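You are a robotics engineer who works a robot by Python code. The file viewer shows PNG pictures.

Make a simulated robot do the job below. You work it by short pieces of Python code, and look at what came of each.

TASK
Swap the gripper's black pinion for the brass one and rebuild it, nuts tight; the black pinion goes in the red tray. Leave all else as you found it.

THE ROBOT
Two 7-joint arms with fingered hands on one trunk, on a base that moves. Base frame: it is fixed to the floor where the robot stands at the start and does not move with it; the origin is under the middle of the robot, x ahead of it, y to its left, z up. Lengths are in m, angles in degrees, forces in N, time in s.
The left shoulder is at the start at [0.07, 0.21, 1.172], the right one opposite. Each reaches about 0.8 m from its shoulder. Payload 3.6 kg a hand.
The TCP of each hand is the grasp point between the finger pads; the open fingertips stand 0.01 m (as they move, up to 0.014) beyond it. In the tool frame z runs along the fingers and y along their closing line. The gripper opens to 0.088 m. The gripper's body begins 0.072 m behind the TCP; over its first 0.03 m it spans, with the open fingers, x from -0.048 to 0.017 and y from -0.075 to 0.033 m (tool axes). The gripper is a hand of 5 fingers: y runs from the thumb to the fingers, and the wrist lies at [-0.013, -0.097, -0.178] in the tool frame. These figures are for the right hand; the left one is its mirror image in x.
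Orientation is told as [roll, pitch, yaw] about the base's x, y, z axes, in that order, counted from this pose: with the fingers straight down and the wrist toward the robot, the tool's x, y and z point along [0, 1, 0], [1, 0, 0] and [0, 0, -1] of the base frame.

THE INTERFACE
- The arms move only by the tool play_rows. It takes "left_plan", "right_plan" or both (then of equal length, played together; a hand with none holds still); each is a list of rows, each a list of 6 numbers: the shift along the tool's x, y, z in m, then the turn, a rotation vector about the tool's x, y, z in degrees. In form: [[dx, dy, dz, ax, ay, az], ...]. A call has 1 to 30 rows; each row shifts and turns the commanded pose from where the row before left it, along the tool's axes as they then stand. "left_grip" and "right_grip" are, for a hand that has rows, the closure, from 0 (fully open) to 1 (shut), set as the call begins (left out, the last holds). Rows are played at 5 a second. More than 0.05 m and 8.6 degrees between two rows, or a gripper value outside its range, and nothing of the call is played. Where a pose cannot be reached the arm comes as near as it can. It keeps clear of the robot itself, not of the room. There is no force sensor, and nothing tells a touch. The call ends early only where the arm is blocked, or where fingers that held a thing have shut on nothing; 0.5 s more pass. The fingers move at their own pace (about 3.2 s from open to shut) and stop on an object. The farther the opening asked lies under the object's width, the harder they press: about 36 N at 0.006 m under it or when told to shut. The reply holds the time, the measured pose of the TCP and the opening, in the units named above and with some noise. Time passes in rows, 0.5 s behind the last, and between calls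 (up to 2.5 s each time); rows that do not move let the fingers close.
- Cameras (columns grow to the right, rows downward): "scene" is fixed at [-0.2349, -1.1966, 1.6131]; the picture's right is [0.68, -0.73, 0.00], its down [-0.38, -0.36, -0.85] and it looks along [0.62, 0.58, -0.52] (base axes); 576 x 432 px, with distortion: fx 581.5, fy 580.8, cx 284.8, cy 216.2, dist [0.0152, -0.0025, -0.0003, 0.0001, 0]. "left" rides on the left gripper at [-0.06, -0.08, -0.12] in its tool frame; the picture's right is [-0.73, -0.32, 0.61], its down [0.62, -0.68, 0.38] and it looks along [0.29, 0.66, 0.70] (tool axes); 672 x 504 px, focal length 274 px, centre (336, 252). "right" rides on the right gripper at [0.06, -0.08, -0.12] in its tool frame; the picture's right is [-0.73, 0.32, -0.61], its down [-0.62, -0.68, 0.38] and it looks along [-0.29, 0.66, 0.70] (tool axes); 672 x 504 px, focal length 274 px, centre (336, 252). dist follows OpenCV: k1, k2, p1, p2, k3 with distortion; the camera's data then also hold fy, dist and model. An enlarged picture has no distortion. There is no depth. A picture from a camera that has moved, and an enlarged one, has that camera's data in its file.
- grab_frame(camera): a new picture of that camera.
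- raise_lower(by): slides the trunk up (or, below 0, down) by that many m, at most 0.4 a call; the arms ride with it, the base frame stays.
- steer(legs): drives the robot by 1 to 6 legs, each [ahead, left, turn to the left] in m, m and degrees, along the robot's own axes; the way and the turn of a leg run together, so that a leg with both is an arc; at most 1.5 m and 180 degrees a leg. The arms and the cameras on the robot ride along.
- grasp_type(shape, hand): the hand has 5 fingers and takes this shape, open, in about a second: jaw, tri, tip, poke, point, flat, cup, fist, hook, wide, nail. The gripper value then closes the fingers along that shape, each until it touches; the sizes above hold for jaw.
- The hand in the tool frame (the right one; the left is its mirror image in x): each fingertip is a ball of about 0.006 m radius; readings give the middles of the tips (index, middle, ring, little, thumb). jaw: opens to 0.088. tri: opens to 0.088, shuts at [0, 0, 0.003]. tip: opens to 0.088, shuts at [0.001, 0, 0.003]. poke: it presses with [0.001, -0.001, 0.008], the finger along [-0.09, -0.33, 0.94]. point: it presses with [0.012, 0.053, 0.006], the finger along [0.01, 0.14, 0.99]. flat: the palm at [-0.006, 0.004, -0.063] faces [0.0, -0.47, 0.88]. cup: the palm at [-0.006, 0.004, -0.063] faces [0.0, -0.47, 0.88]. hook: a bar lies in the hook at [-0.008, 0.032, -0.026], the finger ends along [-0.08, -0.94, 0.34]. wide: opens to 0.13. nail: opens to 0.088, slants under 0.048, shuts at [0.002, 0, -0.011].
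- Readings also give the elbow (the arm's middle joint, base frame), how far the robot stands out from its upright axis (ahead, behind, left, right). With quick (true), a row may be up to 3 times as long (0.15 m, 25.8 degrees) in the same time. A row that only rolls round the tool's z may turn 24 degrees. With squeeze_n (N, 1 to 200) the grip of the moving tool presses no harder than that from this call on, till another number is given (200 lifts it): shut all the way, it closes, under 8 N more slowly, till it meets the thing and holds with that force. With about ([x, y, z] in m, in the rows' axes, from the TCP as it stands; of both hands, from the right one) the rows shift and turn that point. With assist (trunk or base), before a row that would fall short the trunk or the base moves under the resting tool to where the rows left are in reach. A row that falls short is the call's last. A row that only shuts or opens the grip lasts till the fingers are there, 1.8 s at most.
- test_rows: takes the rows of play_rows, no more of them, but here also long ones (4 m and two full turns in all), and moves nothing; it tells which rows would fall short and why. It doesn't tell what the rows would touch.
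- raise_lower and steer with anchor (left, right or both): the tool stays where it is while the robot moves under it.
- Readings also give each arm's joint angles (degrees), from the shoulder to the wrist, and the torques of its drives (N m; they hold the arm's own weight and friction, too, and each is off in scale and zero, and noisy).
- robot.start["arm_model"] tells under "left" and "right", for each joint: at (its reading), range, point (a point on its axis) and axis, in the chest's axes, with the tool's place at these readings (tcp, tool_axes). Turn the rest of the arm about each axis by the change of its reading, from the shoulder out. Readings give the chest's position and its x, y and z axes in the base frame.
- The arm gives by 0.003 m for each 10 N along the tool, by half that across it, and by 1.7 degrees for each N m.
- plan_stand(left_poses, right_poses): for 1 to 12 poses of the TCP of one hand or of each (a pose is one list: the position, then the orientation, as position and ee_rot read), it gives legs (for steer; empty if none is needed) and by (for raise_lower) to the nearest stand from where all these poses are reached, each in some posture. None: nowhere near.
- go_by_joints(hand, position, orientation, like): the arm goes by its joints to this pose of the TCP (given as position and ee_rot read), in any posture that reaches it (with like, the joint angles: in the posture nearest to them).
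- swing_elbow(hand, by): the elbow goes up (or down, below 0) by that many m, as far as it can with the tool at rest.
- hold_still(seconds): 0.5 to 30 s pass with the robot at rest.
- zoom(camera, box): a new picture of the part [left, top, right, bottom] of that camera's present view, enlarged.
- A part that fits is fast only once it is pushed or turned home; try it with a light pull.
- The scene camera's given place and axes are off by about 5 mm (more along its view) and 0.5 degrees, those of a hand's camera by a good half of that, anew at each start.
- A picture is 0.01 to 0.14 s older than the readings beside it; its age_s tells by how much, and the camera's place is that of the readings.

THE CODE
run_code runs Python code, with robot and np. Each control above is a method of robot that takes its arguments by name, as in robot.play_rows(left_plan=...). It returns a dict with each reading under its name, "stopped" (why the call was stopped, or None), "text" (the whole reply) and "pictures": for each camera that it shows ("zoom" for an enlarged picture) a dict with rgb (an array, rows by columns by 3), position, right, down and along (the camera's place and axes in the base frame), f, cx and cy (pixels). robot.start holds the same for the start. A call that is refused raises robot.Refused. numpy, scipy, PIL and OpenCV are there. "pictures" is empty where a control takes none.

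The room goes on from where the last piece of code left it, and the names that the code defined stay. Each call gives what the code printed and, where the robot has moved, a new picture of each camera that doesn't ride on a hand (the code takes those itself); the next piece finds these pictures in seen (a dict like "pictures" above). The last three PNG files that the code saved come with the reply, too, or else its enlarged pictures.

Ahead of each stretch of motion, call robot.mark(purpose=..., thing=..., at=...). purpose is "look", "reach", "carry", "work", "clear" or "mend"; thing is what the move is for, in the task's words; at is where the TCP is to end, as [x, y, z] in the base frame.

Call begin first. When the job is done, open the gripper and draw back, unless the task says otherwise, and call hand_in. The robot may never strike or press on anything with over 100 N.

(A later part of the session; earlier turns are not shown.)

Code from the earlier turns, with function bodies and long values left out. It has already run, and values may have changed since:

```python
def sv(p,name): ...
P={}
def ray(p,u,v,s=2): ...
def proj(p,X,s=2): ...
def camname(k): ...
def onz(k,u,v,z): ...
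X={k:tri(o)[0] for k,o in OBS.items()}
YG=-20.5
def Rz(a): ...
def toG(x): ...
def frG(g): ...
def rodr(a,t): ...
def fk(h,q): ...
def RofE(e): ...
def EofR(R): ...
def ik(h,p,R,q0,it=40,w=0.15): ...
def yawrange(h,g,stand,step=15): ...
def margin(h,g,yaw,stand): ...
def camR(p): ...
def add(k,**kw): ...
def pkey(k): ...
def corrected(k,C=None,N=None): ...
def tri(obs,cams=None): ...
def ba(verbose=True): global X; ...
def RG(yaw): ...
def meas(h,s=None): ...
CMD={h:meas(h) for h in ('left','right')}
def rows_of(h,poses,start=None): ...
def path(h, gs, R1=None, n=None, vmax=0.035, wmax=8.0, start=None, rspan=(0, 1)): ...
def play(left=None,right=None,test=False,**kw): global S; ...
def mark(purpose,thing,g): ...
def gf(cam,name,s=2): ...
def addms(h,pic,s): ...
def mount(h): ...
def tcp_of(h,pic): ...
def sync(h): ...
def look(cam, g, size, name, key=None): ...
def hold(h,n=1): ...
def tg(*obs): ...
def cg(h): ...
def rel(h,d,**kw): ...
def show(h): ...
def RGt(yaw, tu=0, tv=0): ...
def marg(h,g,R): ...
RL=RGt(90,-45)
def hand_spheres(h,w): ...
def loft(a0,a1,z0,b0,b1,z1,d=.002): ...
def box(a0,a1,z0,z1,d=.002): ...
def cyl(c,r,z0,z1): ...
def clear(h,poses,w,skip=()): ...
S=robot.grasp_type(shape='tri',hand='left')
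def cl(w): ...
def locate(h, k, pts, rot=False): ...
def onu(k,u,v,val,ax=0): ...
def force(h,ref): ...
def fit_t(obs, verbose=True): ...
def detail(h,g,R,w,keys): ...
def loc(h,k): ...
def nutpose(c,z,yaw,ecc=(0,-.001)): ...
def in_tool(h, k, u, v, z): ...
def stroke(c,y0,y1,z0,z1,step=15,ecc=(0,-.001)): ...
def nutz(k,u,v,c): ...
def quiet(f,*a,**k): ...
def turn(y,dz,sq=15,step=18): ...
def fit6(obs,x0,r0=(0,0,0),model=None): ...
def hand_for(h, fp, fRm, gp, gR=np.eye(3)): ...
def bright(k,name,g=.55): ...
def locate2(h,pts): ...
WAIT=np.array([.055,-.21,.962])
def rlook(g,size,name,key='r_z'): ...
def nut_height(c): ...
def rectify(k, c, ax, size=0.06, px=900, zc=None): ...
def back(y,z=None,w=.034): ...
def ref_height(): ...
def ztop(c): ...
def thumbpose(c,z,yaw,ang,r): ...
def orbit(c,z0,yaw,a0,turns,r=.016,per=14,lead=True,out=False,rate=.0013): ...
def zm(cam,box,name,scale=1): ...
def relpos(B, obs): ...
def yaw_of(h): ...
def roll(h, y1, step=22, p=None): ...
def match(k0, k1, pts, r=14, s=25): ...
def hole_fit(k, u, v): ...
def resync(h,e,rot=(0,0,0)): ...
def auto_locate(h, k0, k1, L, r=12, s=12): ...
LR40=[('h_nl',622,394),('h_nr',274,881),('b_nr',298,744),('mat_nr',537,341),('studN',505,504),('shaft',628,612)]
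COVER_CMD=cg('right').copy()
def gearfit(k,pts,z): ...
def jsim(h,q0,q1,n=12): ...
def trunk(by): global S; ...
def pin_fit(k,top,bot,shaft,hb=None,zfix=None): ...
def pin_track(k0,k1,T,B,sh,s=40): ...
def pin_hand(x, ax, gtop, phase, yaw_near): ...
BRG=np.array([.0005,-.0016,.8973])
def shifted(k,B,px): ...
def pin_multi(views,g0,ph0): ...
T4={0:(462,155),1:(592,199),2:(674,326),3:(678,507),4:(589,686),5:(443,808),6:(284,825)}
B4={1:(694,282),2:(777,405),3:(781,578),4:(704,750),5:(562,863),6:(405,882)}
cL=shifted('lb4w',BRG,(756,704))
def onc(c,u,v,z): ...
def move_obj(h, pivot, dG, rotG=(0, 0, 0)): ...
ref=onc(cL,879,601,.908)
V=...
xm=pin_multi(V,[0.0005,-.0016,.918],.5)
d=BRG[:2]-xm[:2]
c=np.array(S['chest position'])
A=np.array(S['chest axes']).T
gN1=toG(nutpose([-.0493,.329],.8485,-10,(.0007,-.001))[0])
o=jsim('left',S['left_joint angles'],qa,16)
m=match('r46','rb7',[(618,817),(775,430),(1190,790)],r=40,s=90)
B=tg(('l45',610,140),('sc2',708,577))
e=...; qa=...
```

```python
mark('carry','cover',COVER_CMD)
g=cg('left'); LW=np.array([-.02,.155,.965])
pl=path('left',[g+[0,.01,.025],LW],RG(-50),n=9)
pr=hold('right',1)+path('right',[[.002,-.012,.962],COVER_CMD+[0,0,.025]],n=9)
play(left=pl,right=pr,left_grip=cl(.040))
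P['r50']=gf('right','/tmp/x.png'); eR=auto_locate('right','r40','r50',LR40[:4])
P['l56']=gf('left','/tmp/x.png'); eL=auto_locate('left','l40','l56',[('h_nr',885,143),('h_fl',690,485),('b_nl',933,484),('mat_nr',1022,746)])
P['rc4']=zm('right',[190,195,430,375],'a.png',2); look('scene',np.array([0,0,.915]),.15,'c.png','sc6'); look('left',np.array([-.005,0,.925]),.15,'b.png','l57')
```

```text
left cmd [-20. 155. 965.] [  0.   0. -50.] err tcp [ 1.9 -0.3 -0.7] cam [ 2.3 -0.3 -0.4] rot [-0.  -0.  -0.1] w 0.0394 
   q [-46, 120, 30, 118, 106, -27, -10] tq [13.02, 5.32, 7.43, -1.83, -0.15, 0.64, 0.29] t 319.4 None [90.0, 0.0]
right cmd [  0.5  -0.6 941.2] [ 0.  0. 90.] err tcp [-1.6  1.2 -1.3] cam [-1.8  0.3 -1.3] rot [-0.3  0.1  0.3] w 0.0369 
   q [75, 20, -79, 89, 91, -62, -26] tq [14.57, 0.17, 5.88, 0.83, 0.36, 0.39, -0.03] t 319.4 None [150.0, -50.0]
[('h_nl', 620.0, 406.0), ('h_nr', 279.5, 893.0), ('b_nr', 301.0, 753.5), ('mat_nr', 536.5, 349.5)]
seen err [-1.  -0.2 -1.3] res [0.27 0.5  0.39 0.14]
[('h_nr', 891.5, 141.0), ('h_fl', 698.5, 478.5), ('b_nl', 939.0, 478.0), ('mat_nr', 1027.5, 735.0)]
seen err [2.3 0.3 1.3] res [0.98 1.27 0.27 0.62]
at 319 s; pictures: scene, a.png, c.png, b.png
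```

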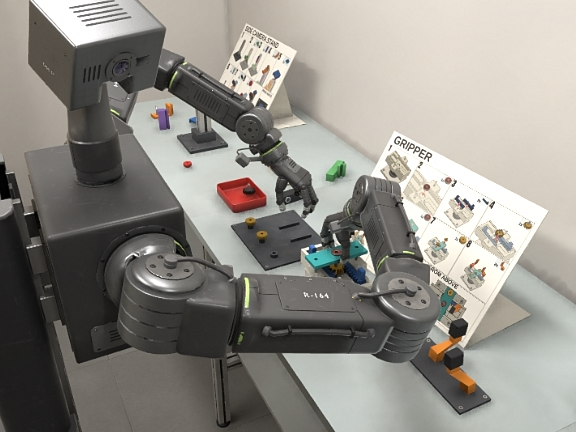

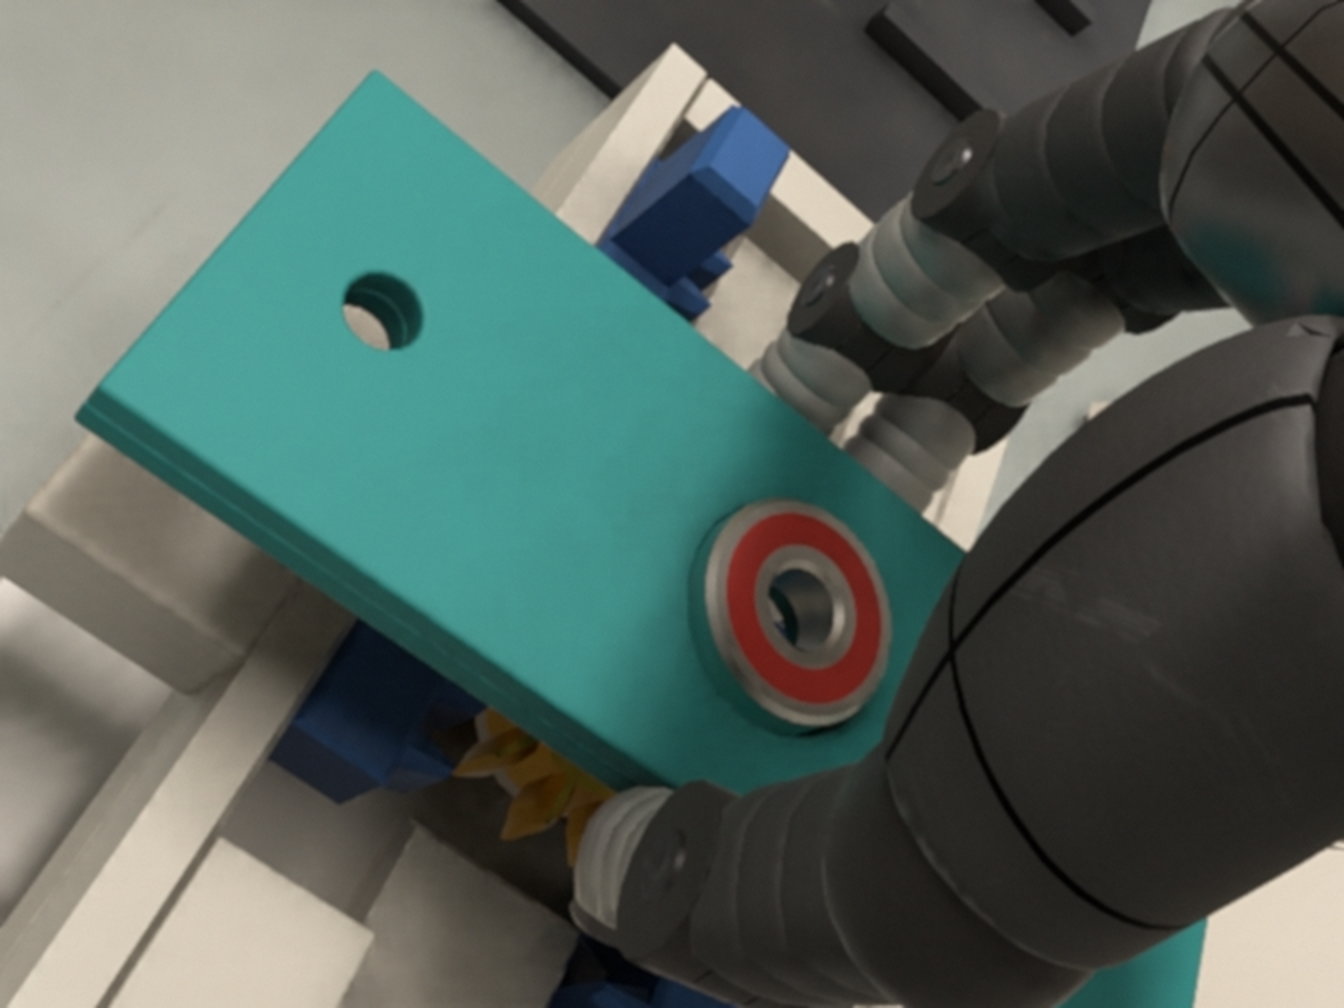

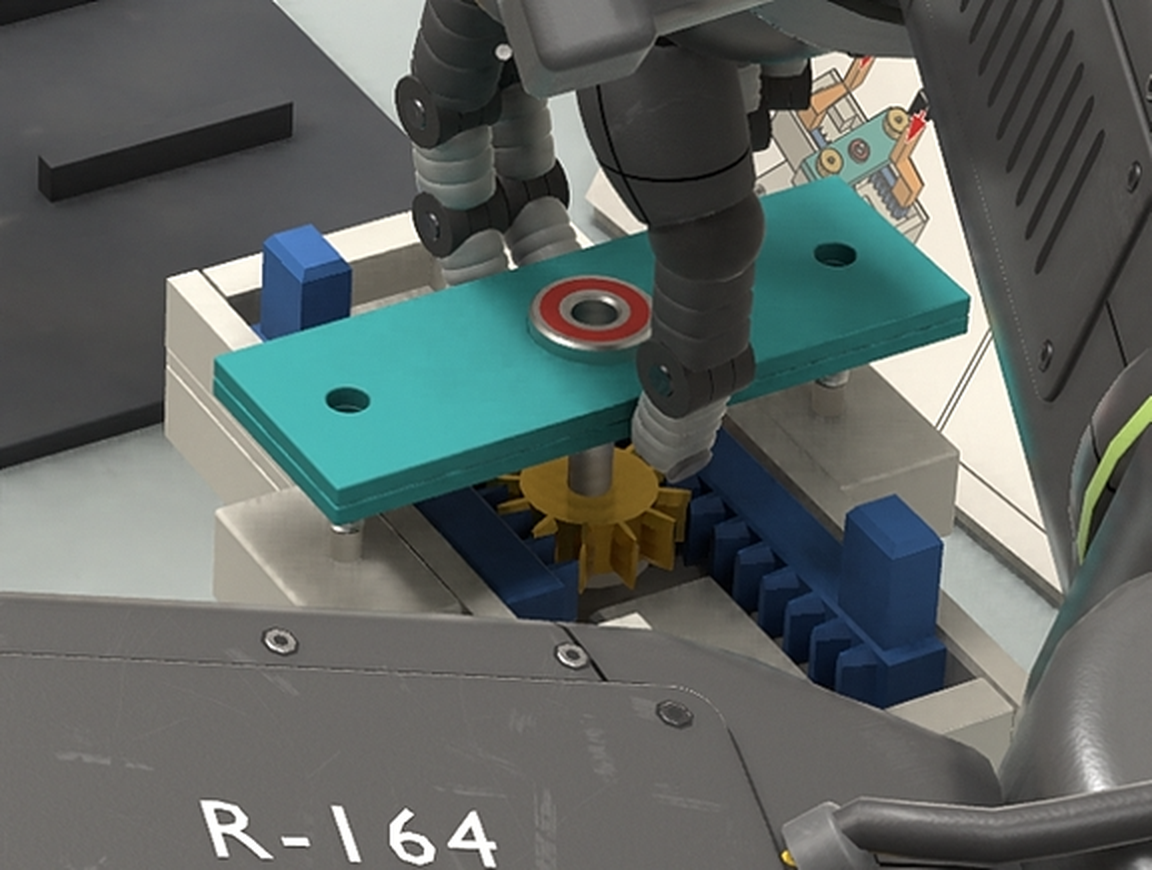

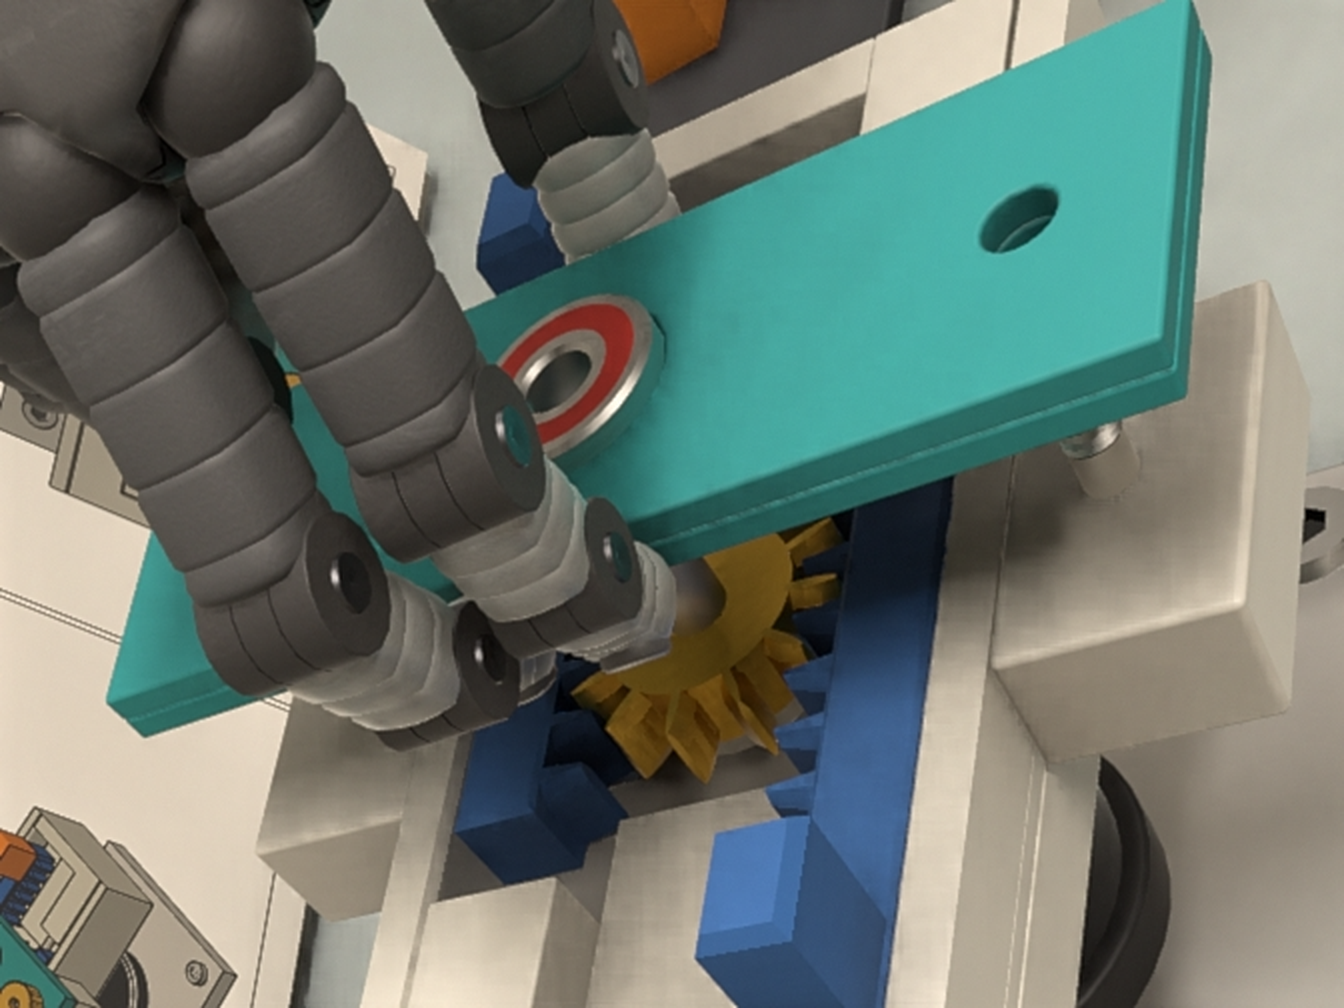

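```python
CMD_save=CMD['right']; CMD['right']=(frG(COVER_CMD),CMD_save[1]); S_save=dict(S); S['right_position']=list(tcp_of('right',P['r44'])[0])
e0=auto_locate('right','r40','r44',LR40[:4]); CMD['right']=CMD_save; S=S_save
dz=.025+eR[2]-e0[2]; print('hand shift since pick',np.round((eR-e0)*1000,2))
cs=shifted('sc6',toG(X['studN']),(348,456))
for nm,px,z in (('studF',(834,313),.9287),('shaft',(592,403),.9236),('holeN',(347,400),.9165+dz),('holeF',(835,254),.9165+dz),('brg',(595,311),.9195+dz),('holeN8',(349,478),.9245),('holeF8',(833,330),.9245),('brg8',(594,387),.9275)):
    print(nm,np.round(onc(cs,*px,z)*1000,2))
sb=toG(X['studN'])*[1,1,0]+[0,0,.909]
print(np.round((sb+relpos(sb,[('sc6',(347,400),(345,553)),('l57',(1019,218),(1111,475))]))*1000,2))
print(np.round((sb+relpos(sb,[('sc6',(595,311),(345,553)),('l57',(556,376),(1111,475))]))*1000,2))
```

```text
[('h_nl', 654.5, 369.0), ('h_nr', 287.5, 913.5), ('b_nr', 308.0, 747.5), ('mat_nr', 554.0, 321.5)]
seen err [-0.1  0.3 -1.6] res [0.2  0.34 0.19 0.15]
hand shift since pick [-0.9  -0.53  0.32]
studF [ 47.78  -1.58 928.7 ]
shaft [  0.6   -0.22 923.6 ]
holeN [-49.4   -3.28 941.82]
holeF [ 46.43  -2.3  941.82]
brg [ -1.59  -2.68 944.82]
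holeN8 [-47.64  -2.03 924.5 ]
holeF8 [ 48.39  -0.86 924.5 ]
brg8 [  0.31  -0.97 927.5 ]
rel [-1.72 -1.58 33.17] res [0.1 0.1]
[-49.42  -3.08 942.17]
rel [46.32 -0.76 36.08] res [0.22 0.22]
[ -1.38  -2.26 945.08]
at 319 s; pictures: none, as the robot has not moved
```

```python
p1,R1=move_obj('right',[-.0015,-.0028,.942],[.0015,.0013,0],[0,0,-.6])
play(right=[(p1-[0,0,d],R1) for d in (.001,.003,.006,.009,.012)])
P['rc5']=zm('right',[190,195,430,375],'a.png',2); look('scene',np.array([0,0,.915]),.15,'c.png','sc7')
```

```text
right cmd [  2.    0.7 929.2] [ 0.   0.  89.4] err tcp [-1.4 -0.3 -2.1] cam [-0.8 -0.3 -2.1] rot [-0.3  0.2 -0. ] w 0.0369 
   q [74, 20, -80, 88, 90, -61, -26] tq [14.53, -0.79, 5.81, 0.98, 0.26, 0.44, 0.0] t 320.9 None [150.0, -50.0]
at 321 s; pictures: scene, a.png, c.png
```

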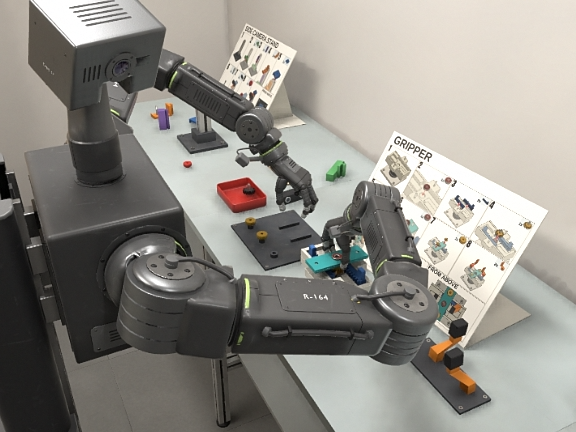

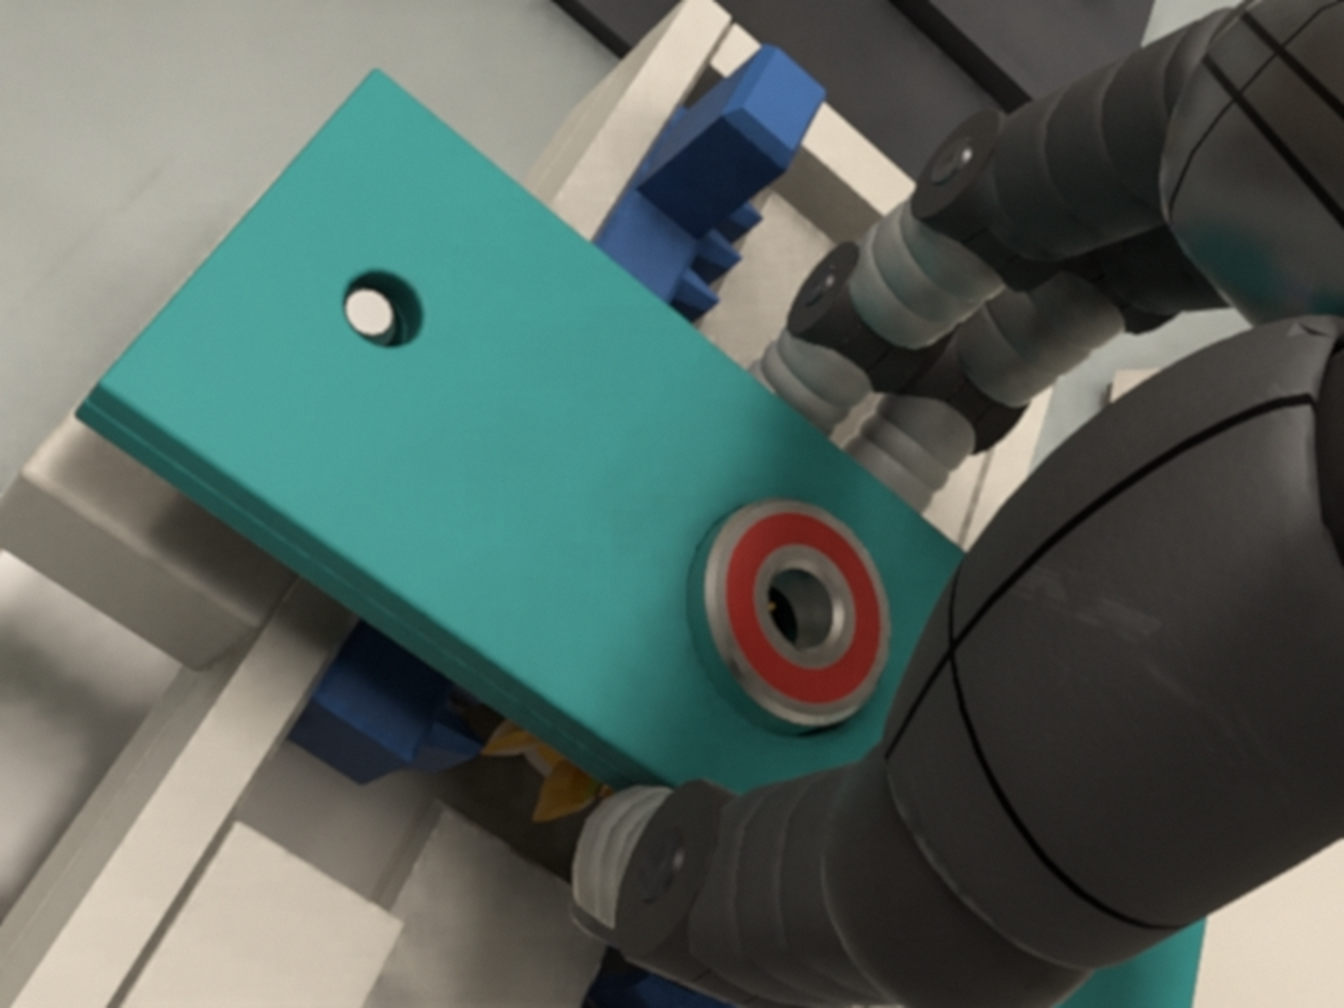

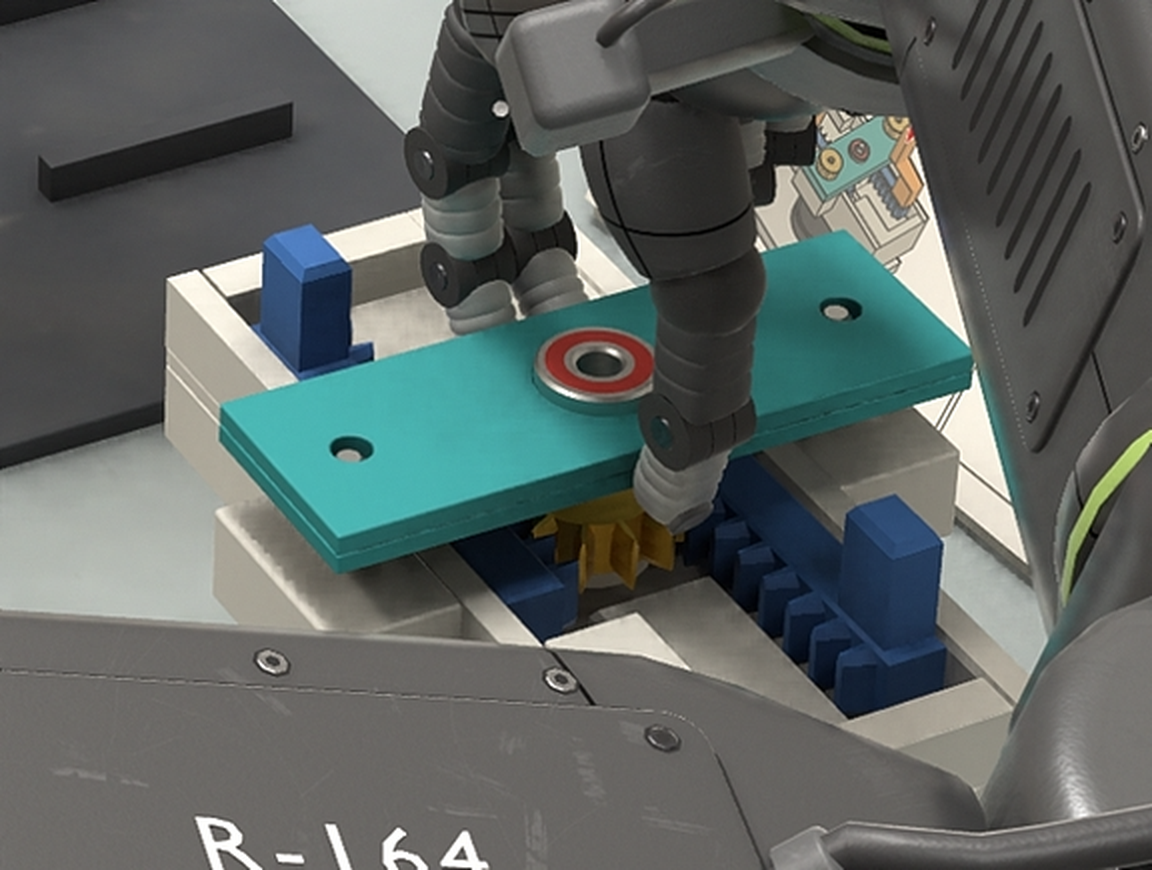

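```python
p1,R1=move_obj('right',[.001,-.0016,.93],[-.0008,.0002,0],[0,0,.3])
play(right=[(p1-[0,0,d],R1) for d in (.0005,.002,.004,.006)])
P['rc6']=zm('right',[190,195,430,375],'a.png',2); look('scene',np.array([0,0,.915]),.15,'c.png','sc8')
m=match('rc5','rc6',[(795,615),(377,72),(100,385)],r=60,s=30); print(m)
```

```text
right cmd [  1.2   0.9 923.2] [ 0.   0.  89.7] err tcp [-1.3 -0.4 -0.4] cam [-1.1 -0.  -2.4] rot [-0.3  0.3 -0.3] w 0.0369 
   q [73, 20, -80, 88, 90, -60, -26] tq [14.5, -0.41, 5.85, 0.75, 0.31, 0.47, -0.04] t 322.0 None [150.0, -50.0]
[(796.5, 617.0, 0.81), (376.5, 72.5, 1.0), (99.0, 385.0, 0.99)]
at 322 s; pictures: scene, a.png, c.png
```

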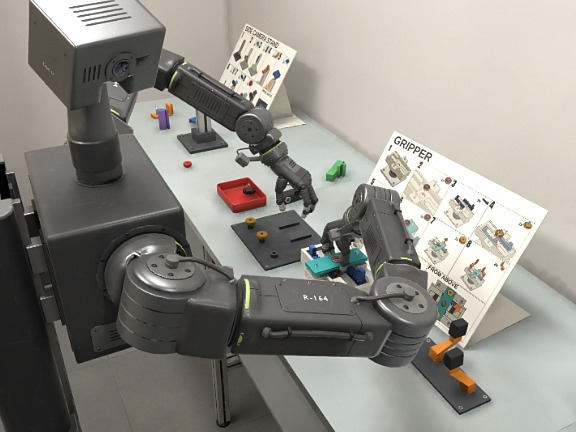

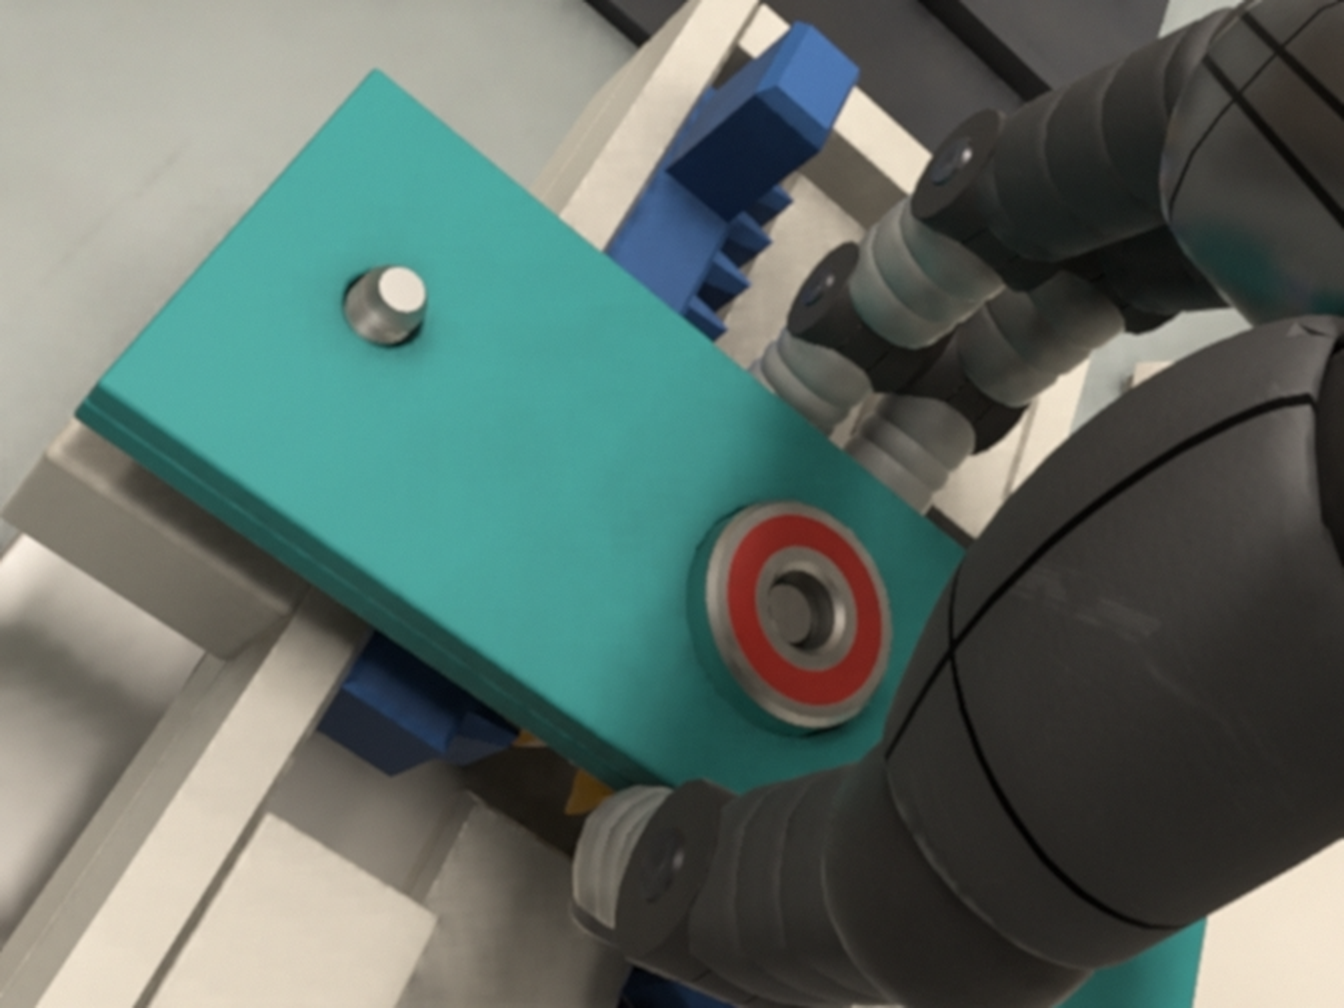

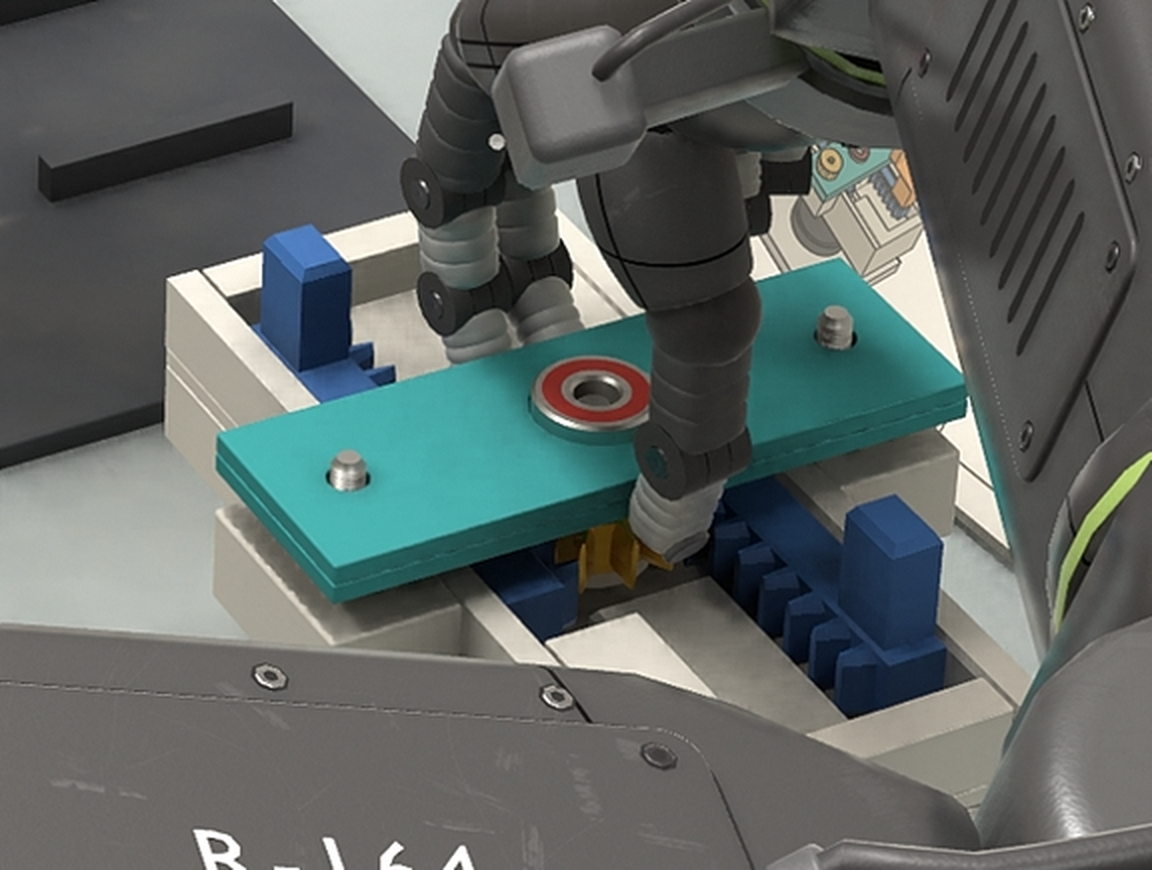

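```python
p1,R1=CMD['right']
play(right=[(p1-[0,0,d],R1) for d in (.0015,.004,.0065,.008)])
P['rc7']=zm('right',[190,195,430,375],'a.png',2); look('scene',np.array([0,0,.915]),.15,'c.png','sc9')
print(match('sc0','sc9',[(215,480),(334,630),(826,295),(560,440),(591,410)],r=20,s=12))
```

```text
right cmd [  1.2   0.9 915.2] [ 0.   0.  89.7] err tcp [-1.9  0.8  0. ] cam [-1.8  1.  -1.2] rot [-0.3  0.2 -0.3] w 0.0369 
   q [73, 19, -80, 88, 89, -60, -27] tq [13.65, 0.05, 5.1, 1.21, 0.24, 0.24, 0.0] t 323.2 None [150.0, -50.0]
[(215.0, 474.0, 1.0), (331.0, 624.5, 0.96), (826.5, 295.0, 0.95), (561.0, 439.5, 0.99), (592.5, 409.0, 0.96)]
at 323 s; pictures: scene, a.png, c.png
```

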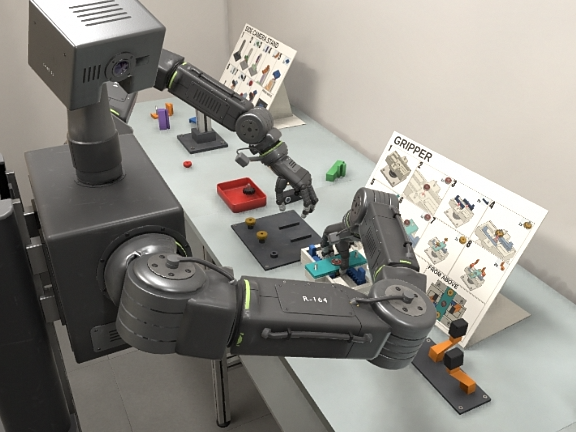

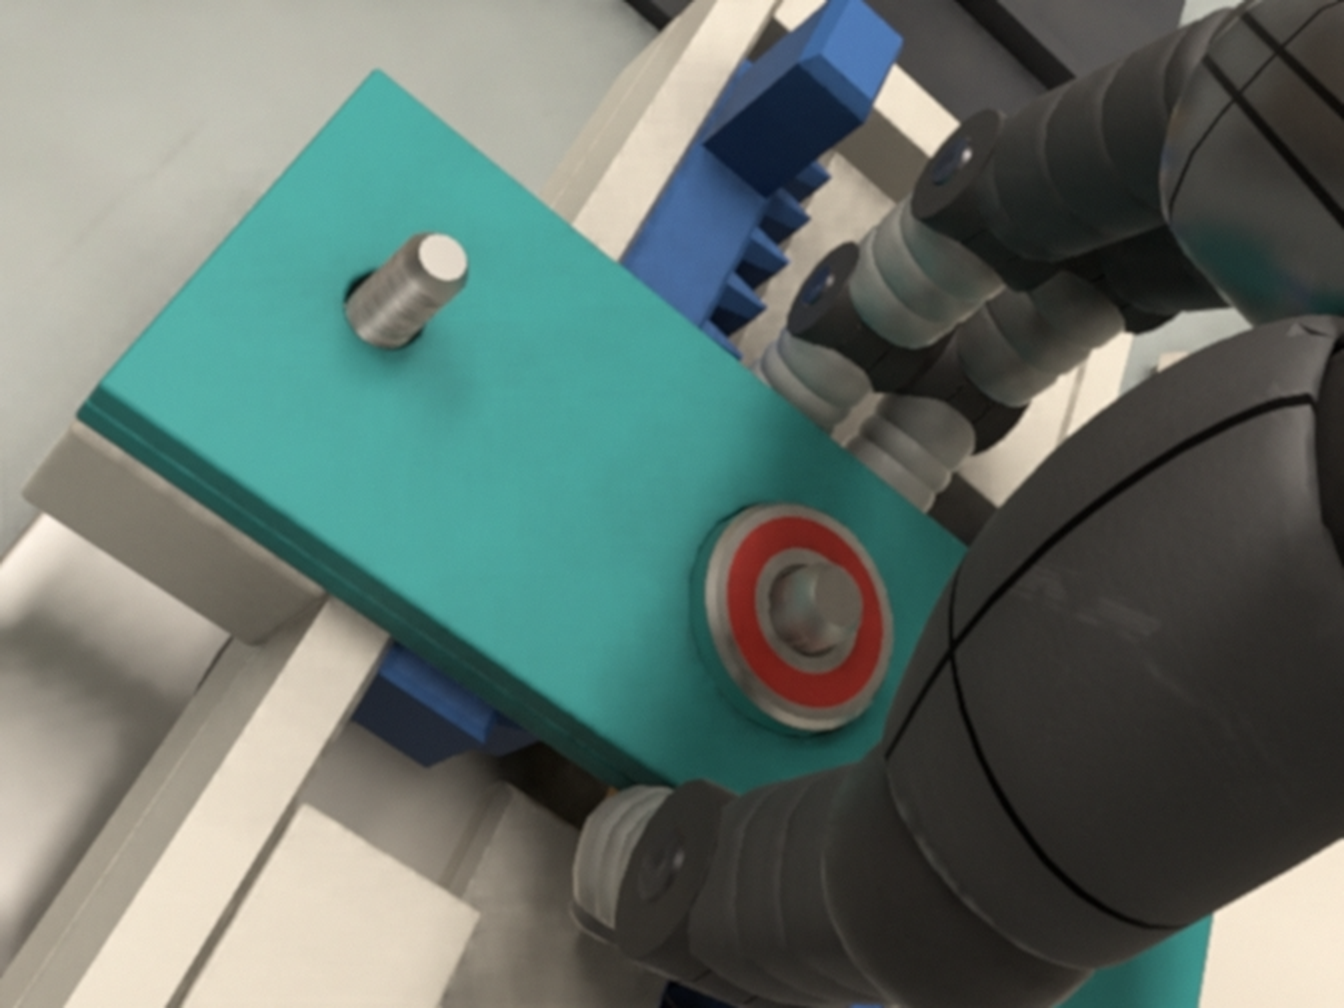

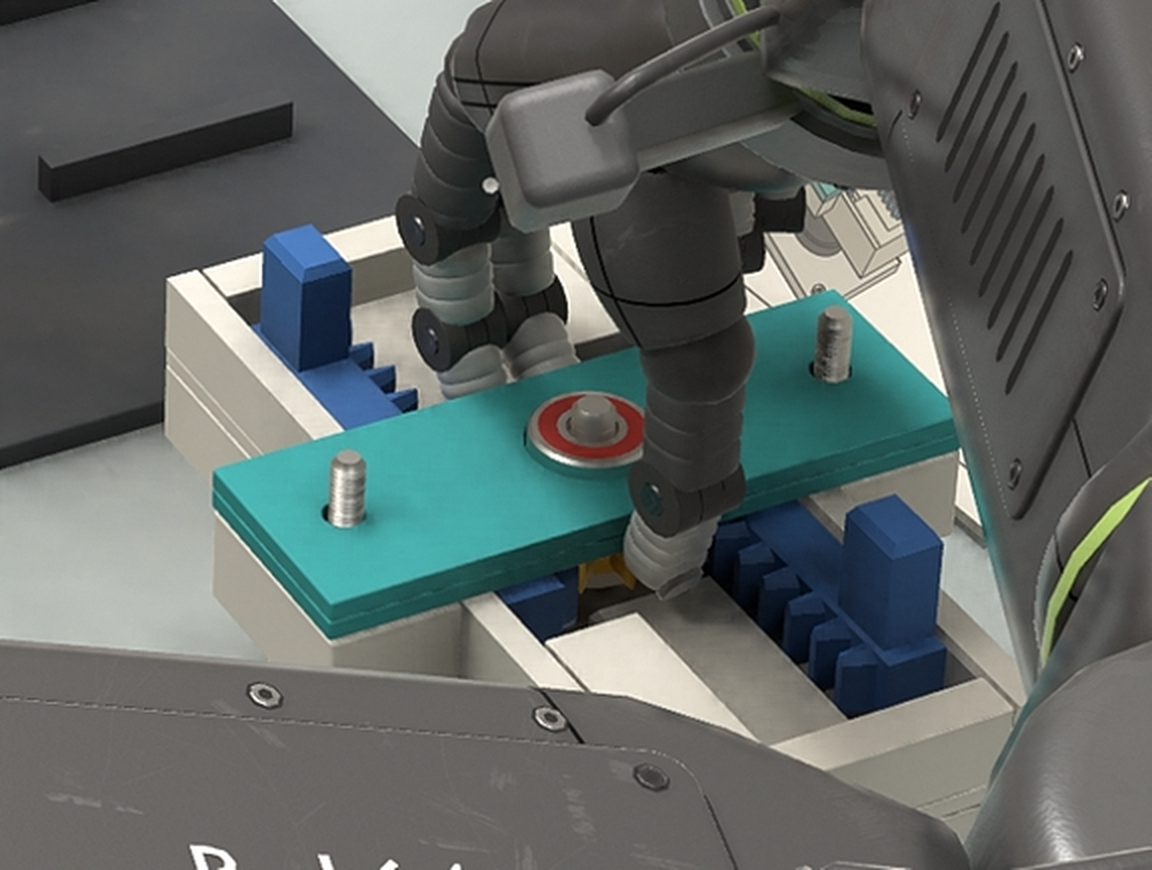

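```python
resync('right',[-.001,0,-.0012],[-.2,.15,0])
mark('clear','cover',WAIT)
play(right=hold('right',1),right_grip=cl(.052))
g=cg('right')
pr=path('right',[g+[0,0,.02],g+[0,0,.06],[.04,-.16,.985],WAIT],RL,vmax=.03,rspan=(.2,1)); clear('right',pr,.052,skip=('nutN','nutF','cover','house'))
play(right=pr)
look('scene',np.array([0,0,.915]),.15,'c.png','sc10'); look('right',np.array([0,0,.918]),.17,'a.png','r51')
print(match('sc0','sc10',[(215,480),(334,630),(826,295),(560,440),(591,410)],r=20,s=12))
c=np.array(S['chest position']); A=np.array(S['chest axes']).T
gN2=toG(nutpose([-.0496,.2583],.8485,-10,(.0007,-.001))[0])
qa,e,_=ik('left',A.T@(frG(gN2+[0,0,.05])-c),A.T@RG(-10),[90,86,-110,126,51,-44,46],80,0); print(np.round(qa),e)
o=jsim('left',S['left_joint angles'],qa,16)
```

```text
right cmd [  0.2   0.9 914. ] [ 0.1  0.2 89.7] err tcp [-0.7  0.6  0.7] cam [-0.7  0.7 -0.5] rot [-0.1  0.1 -0.2] w 0.0524 
   q [73, 19, -80, 88, 89, -60, -27] tq [14.91, -0.34, 5.73, 0.66, 0.06, 0.56, -0.05] t 324.9 None [150.0, -50.0]
5:tenons/index0 17:tenons/index0 32:tenons/thumb0 38:tenons/thumb0 39:tenons/index0 38:tenons/index0 46:tenons/index0 62:tenons/index0 69:fL/thumb0 54:fL/thumb0 49:fL/thumb0
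right cmd [  55. -210.  962.] [-45.   0.  90.] err tcp [0.5 1.9 0.2] cam [0.5 1.  1.6] rot [ 0.2  0.  -0. ] w 0.053 
   q [66, 60, -75, 117, 65, -35, -44] tq [11.29, 2.32, 5.69, 0.52, -0.03, 0.46, 0.03] t 328.4 None [150.0, -190.0]
[(214.5, 474.0, 0.99), (330.5, 624.5, 0.96), (826.0, 295.0, 0.88), (561.5, 439.5, 0.86), (593.0, 409.0, 0.76)]
[  90.   86. -110.  127.   51.  -45.   46.] 1.1950224343570525e-16
[-19. 157. 965.] [ 0. -0. -1.]
[-20. 199. 969.] [ 0.01  0.05 -1.  ]
[-26. 237. 971.] [ 0.    0.08 -1.  ]
[-34. 269. 972.] [-0.    0.1  -0.99]
[-44. 294. 969.] [-0.01  0.1  -0.99]
[-53. 313. 964.] [-0.02  0.09 -1.  ]
[-62. 325. 956.] [-0.03  0.08 -1.  ]
[-69. 330. 947.] [-0.03  0.05 -1.  ]
[-73. 330. 936.] [-0.04  0.03 -1.  ]
[-75. 324. 926.] [-0.04  0.   -1.  ]
[-74. 315. 917.] [-0.04 -0.02 -1.  ]
[-71. 303. 909.] [-0.04 -0.04 -1.  ]
[-67. 291. 903.] [-0.03 -0.04 -1.  ]
[-61. 278. 899.] [-0.03 -0.04 -1.  ]
[-55. 266. 898.] [-0.02 -0.02 -1.  ]
[-49. 257. 899.] [-0.  0. -1.]
at 328 s; pictures: scene, c.png, a.png
```

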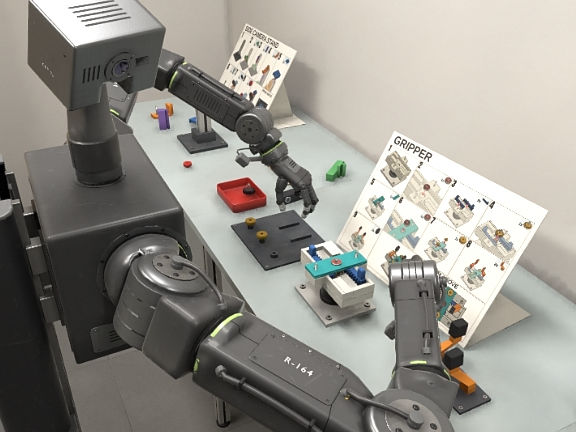

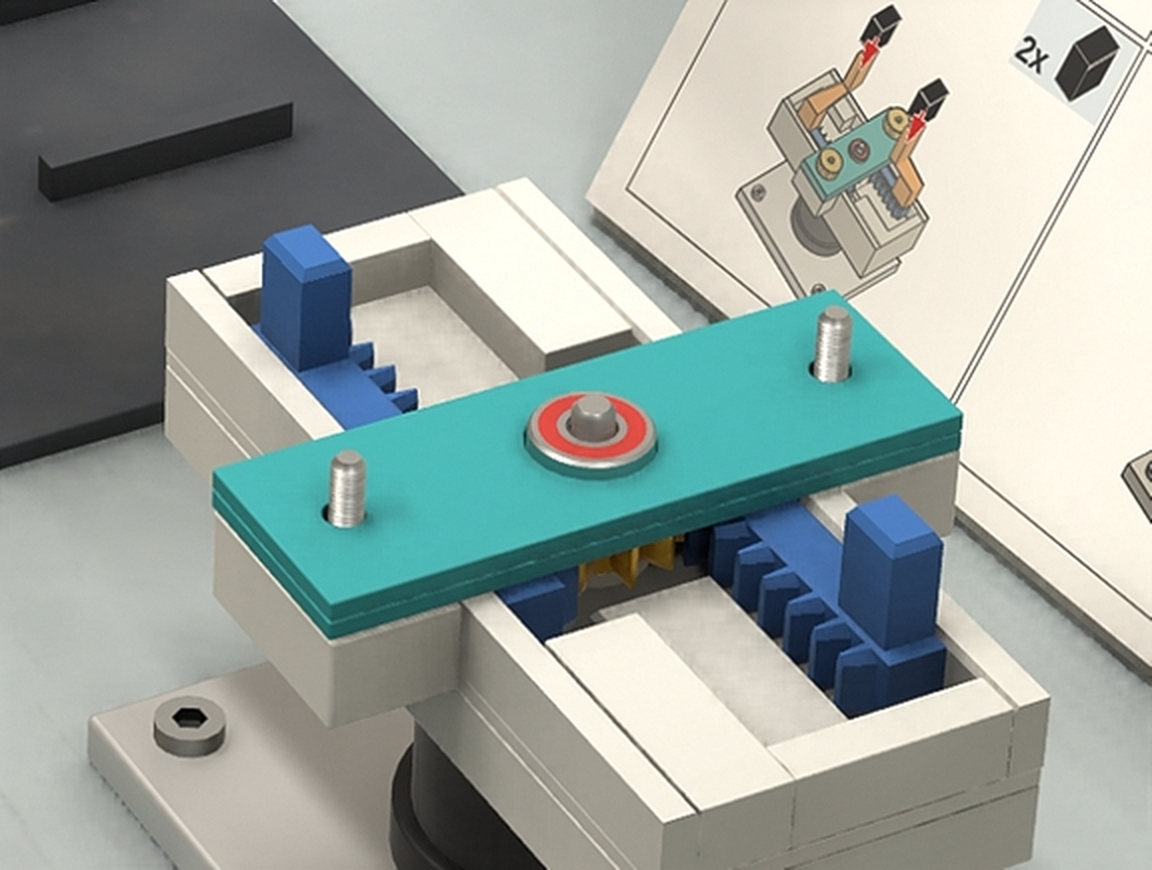

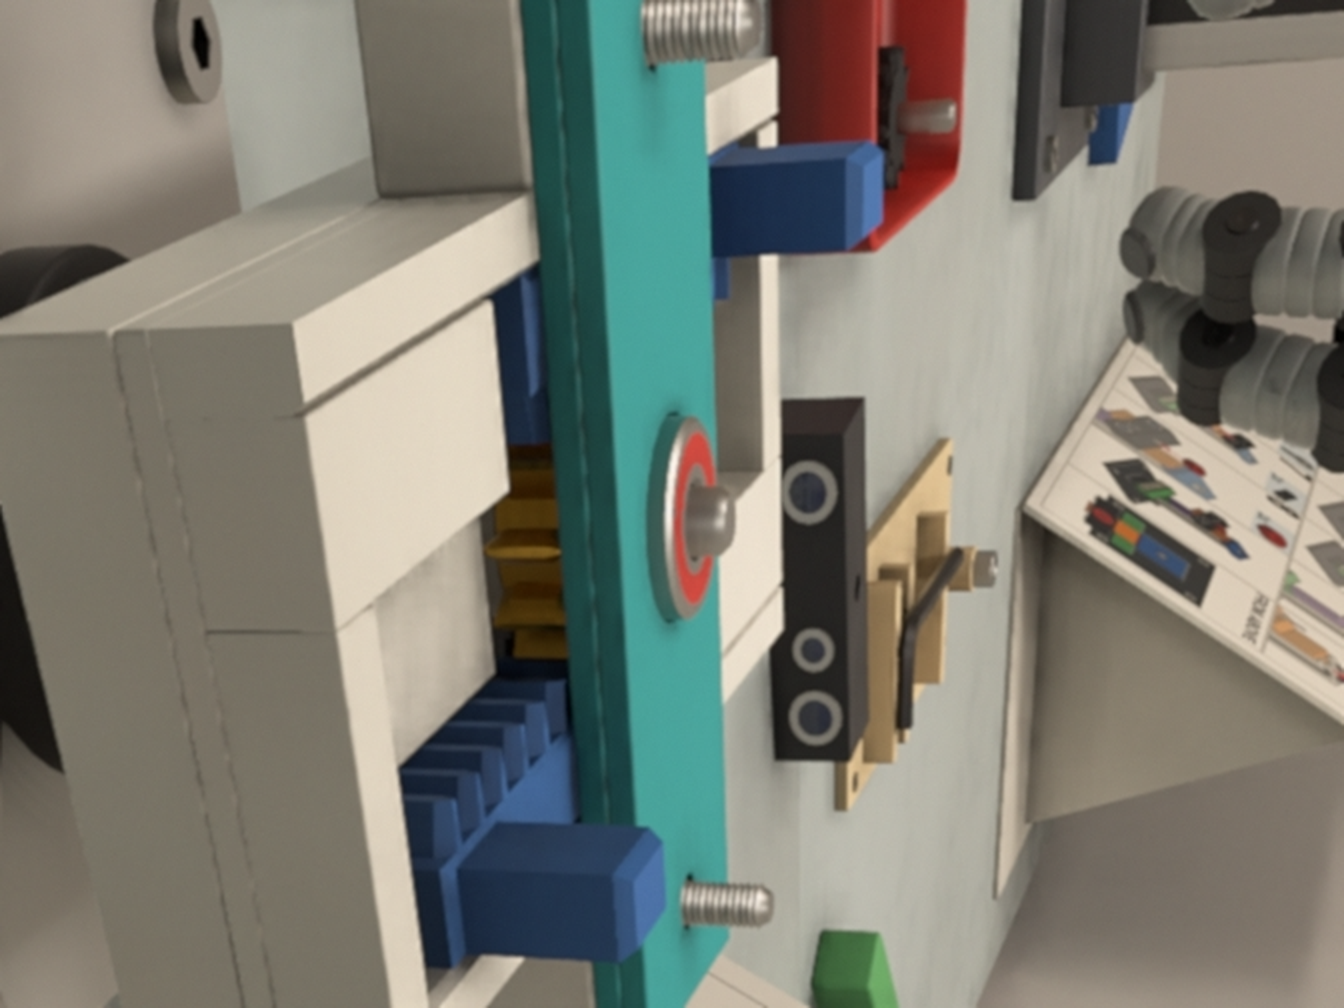

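```python
mark('reach','far nut',gN2)
pt=frG(gN2+[0,0,.05])
S=robot.go_by_joints(hand='left',position=[float(a) for a in pt],orientation=[0,0,YG-10],like=[float(a) for a in qa])
CMD['left']=(pt,RG(-10)); show('left'); show('right'); print(S['chest position'])
P['l60']=gf('left','a.png'); look('left',[-.0496,.2583,.849],.07,'b.png','l61')
```

```text
left cmd [-48.7 257.4 898.5] [  0.   0. -10.] err tcp [-0.6 -1.1 -0.7] cam [-0.5 -1.7  1.4] rot [ 0.  -0.1  0.1] w 0.0394 
   q [72, 87, -91, 126, 51, -45, 45] tq [3.66, 2.5, 9.82, 0.08, -0.33, 0.48, 0.29] t 332.2 None None
right cmd [  55. -210.  962.] [-45.   0.  90.] err tcp [ 1.1  1.8 -0.1] cam [1.2 0.8 1.2] rot [ 0.2  0.  -0. ] w 0.053 
   q [68, 60, -77, 116, 65, -34, -44] tq [10.88, 2.66, 5.68, 0.62, 0.09, 0.51, -0.03] t 332.2 None None
[0.0661, -0.5061, 1.175]
at 332 s; pictures: scene, a.png, b.png
```

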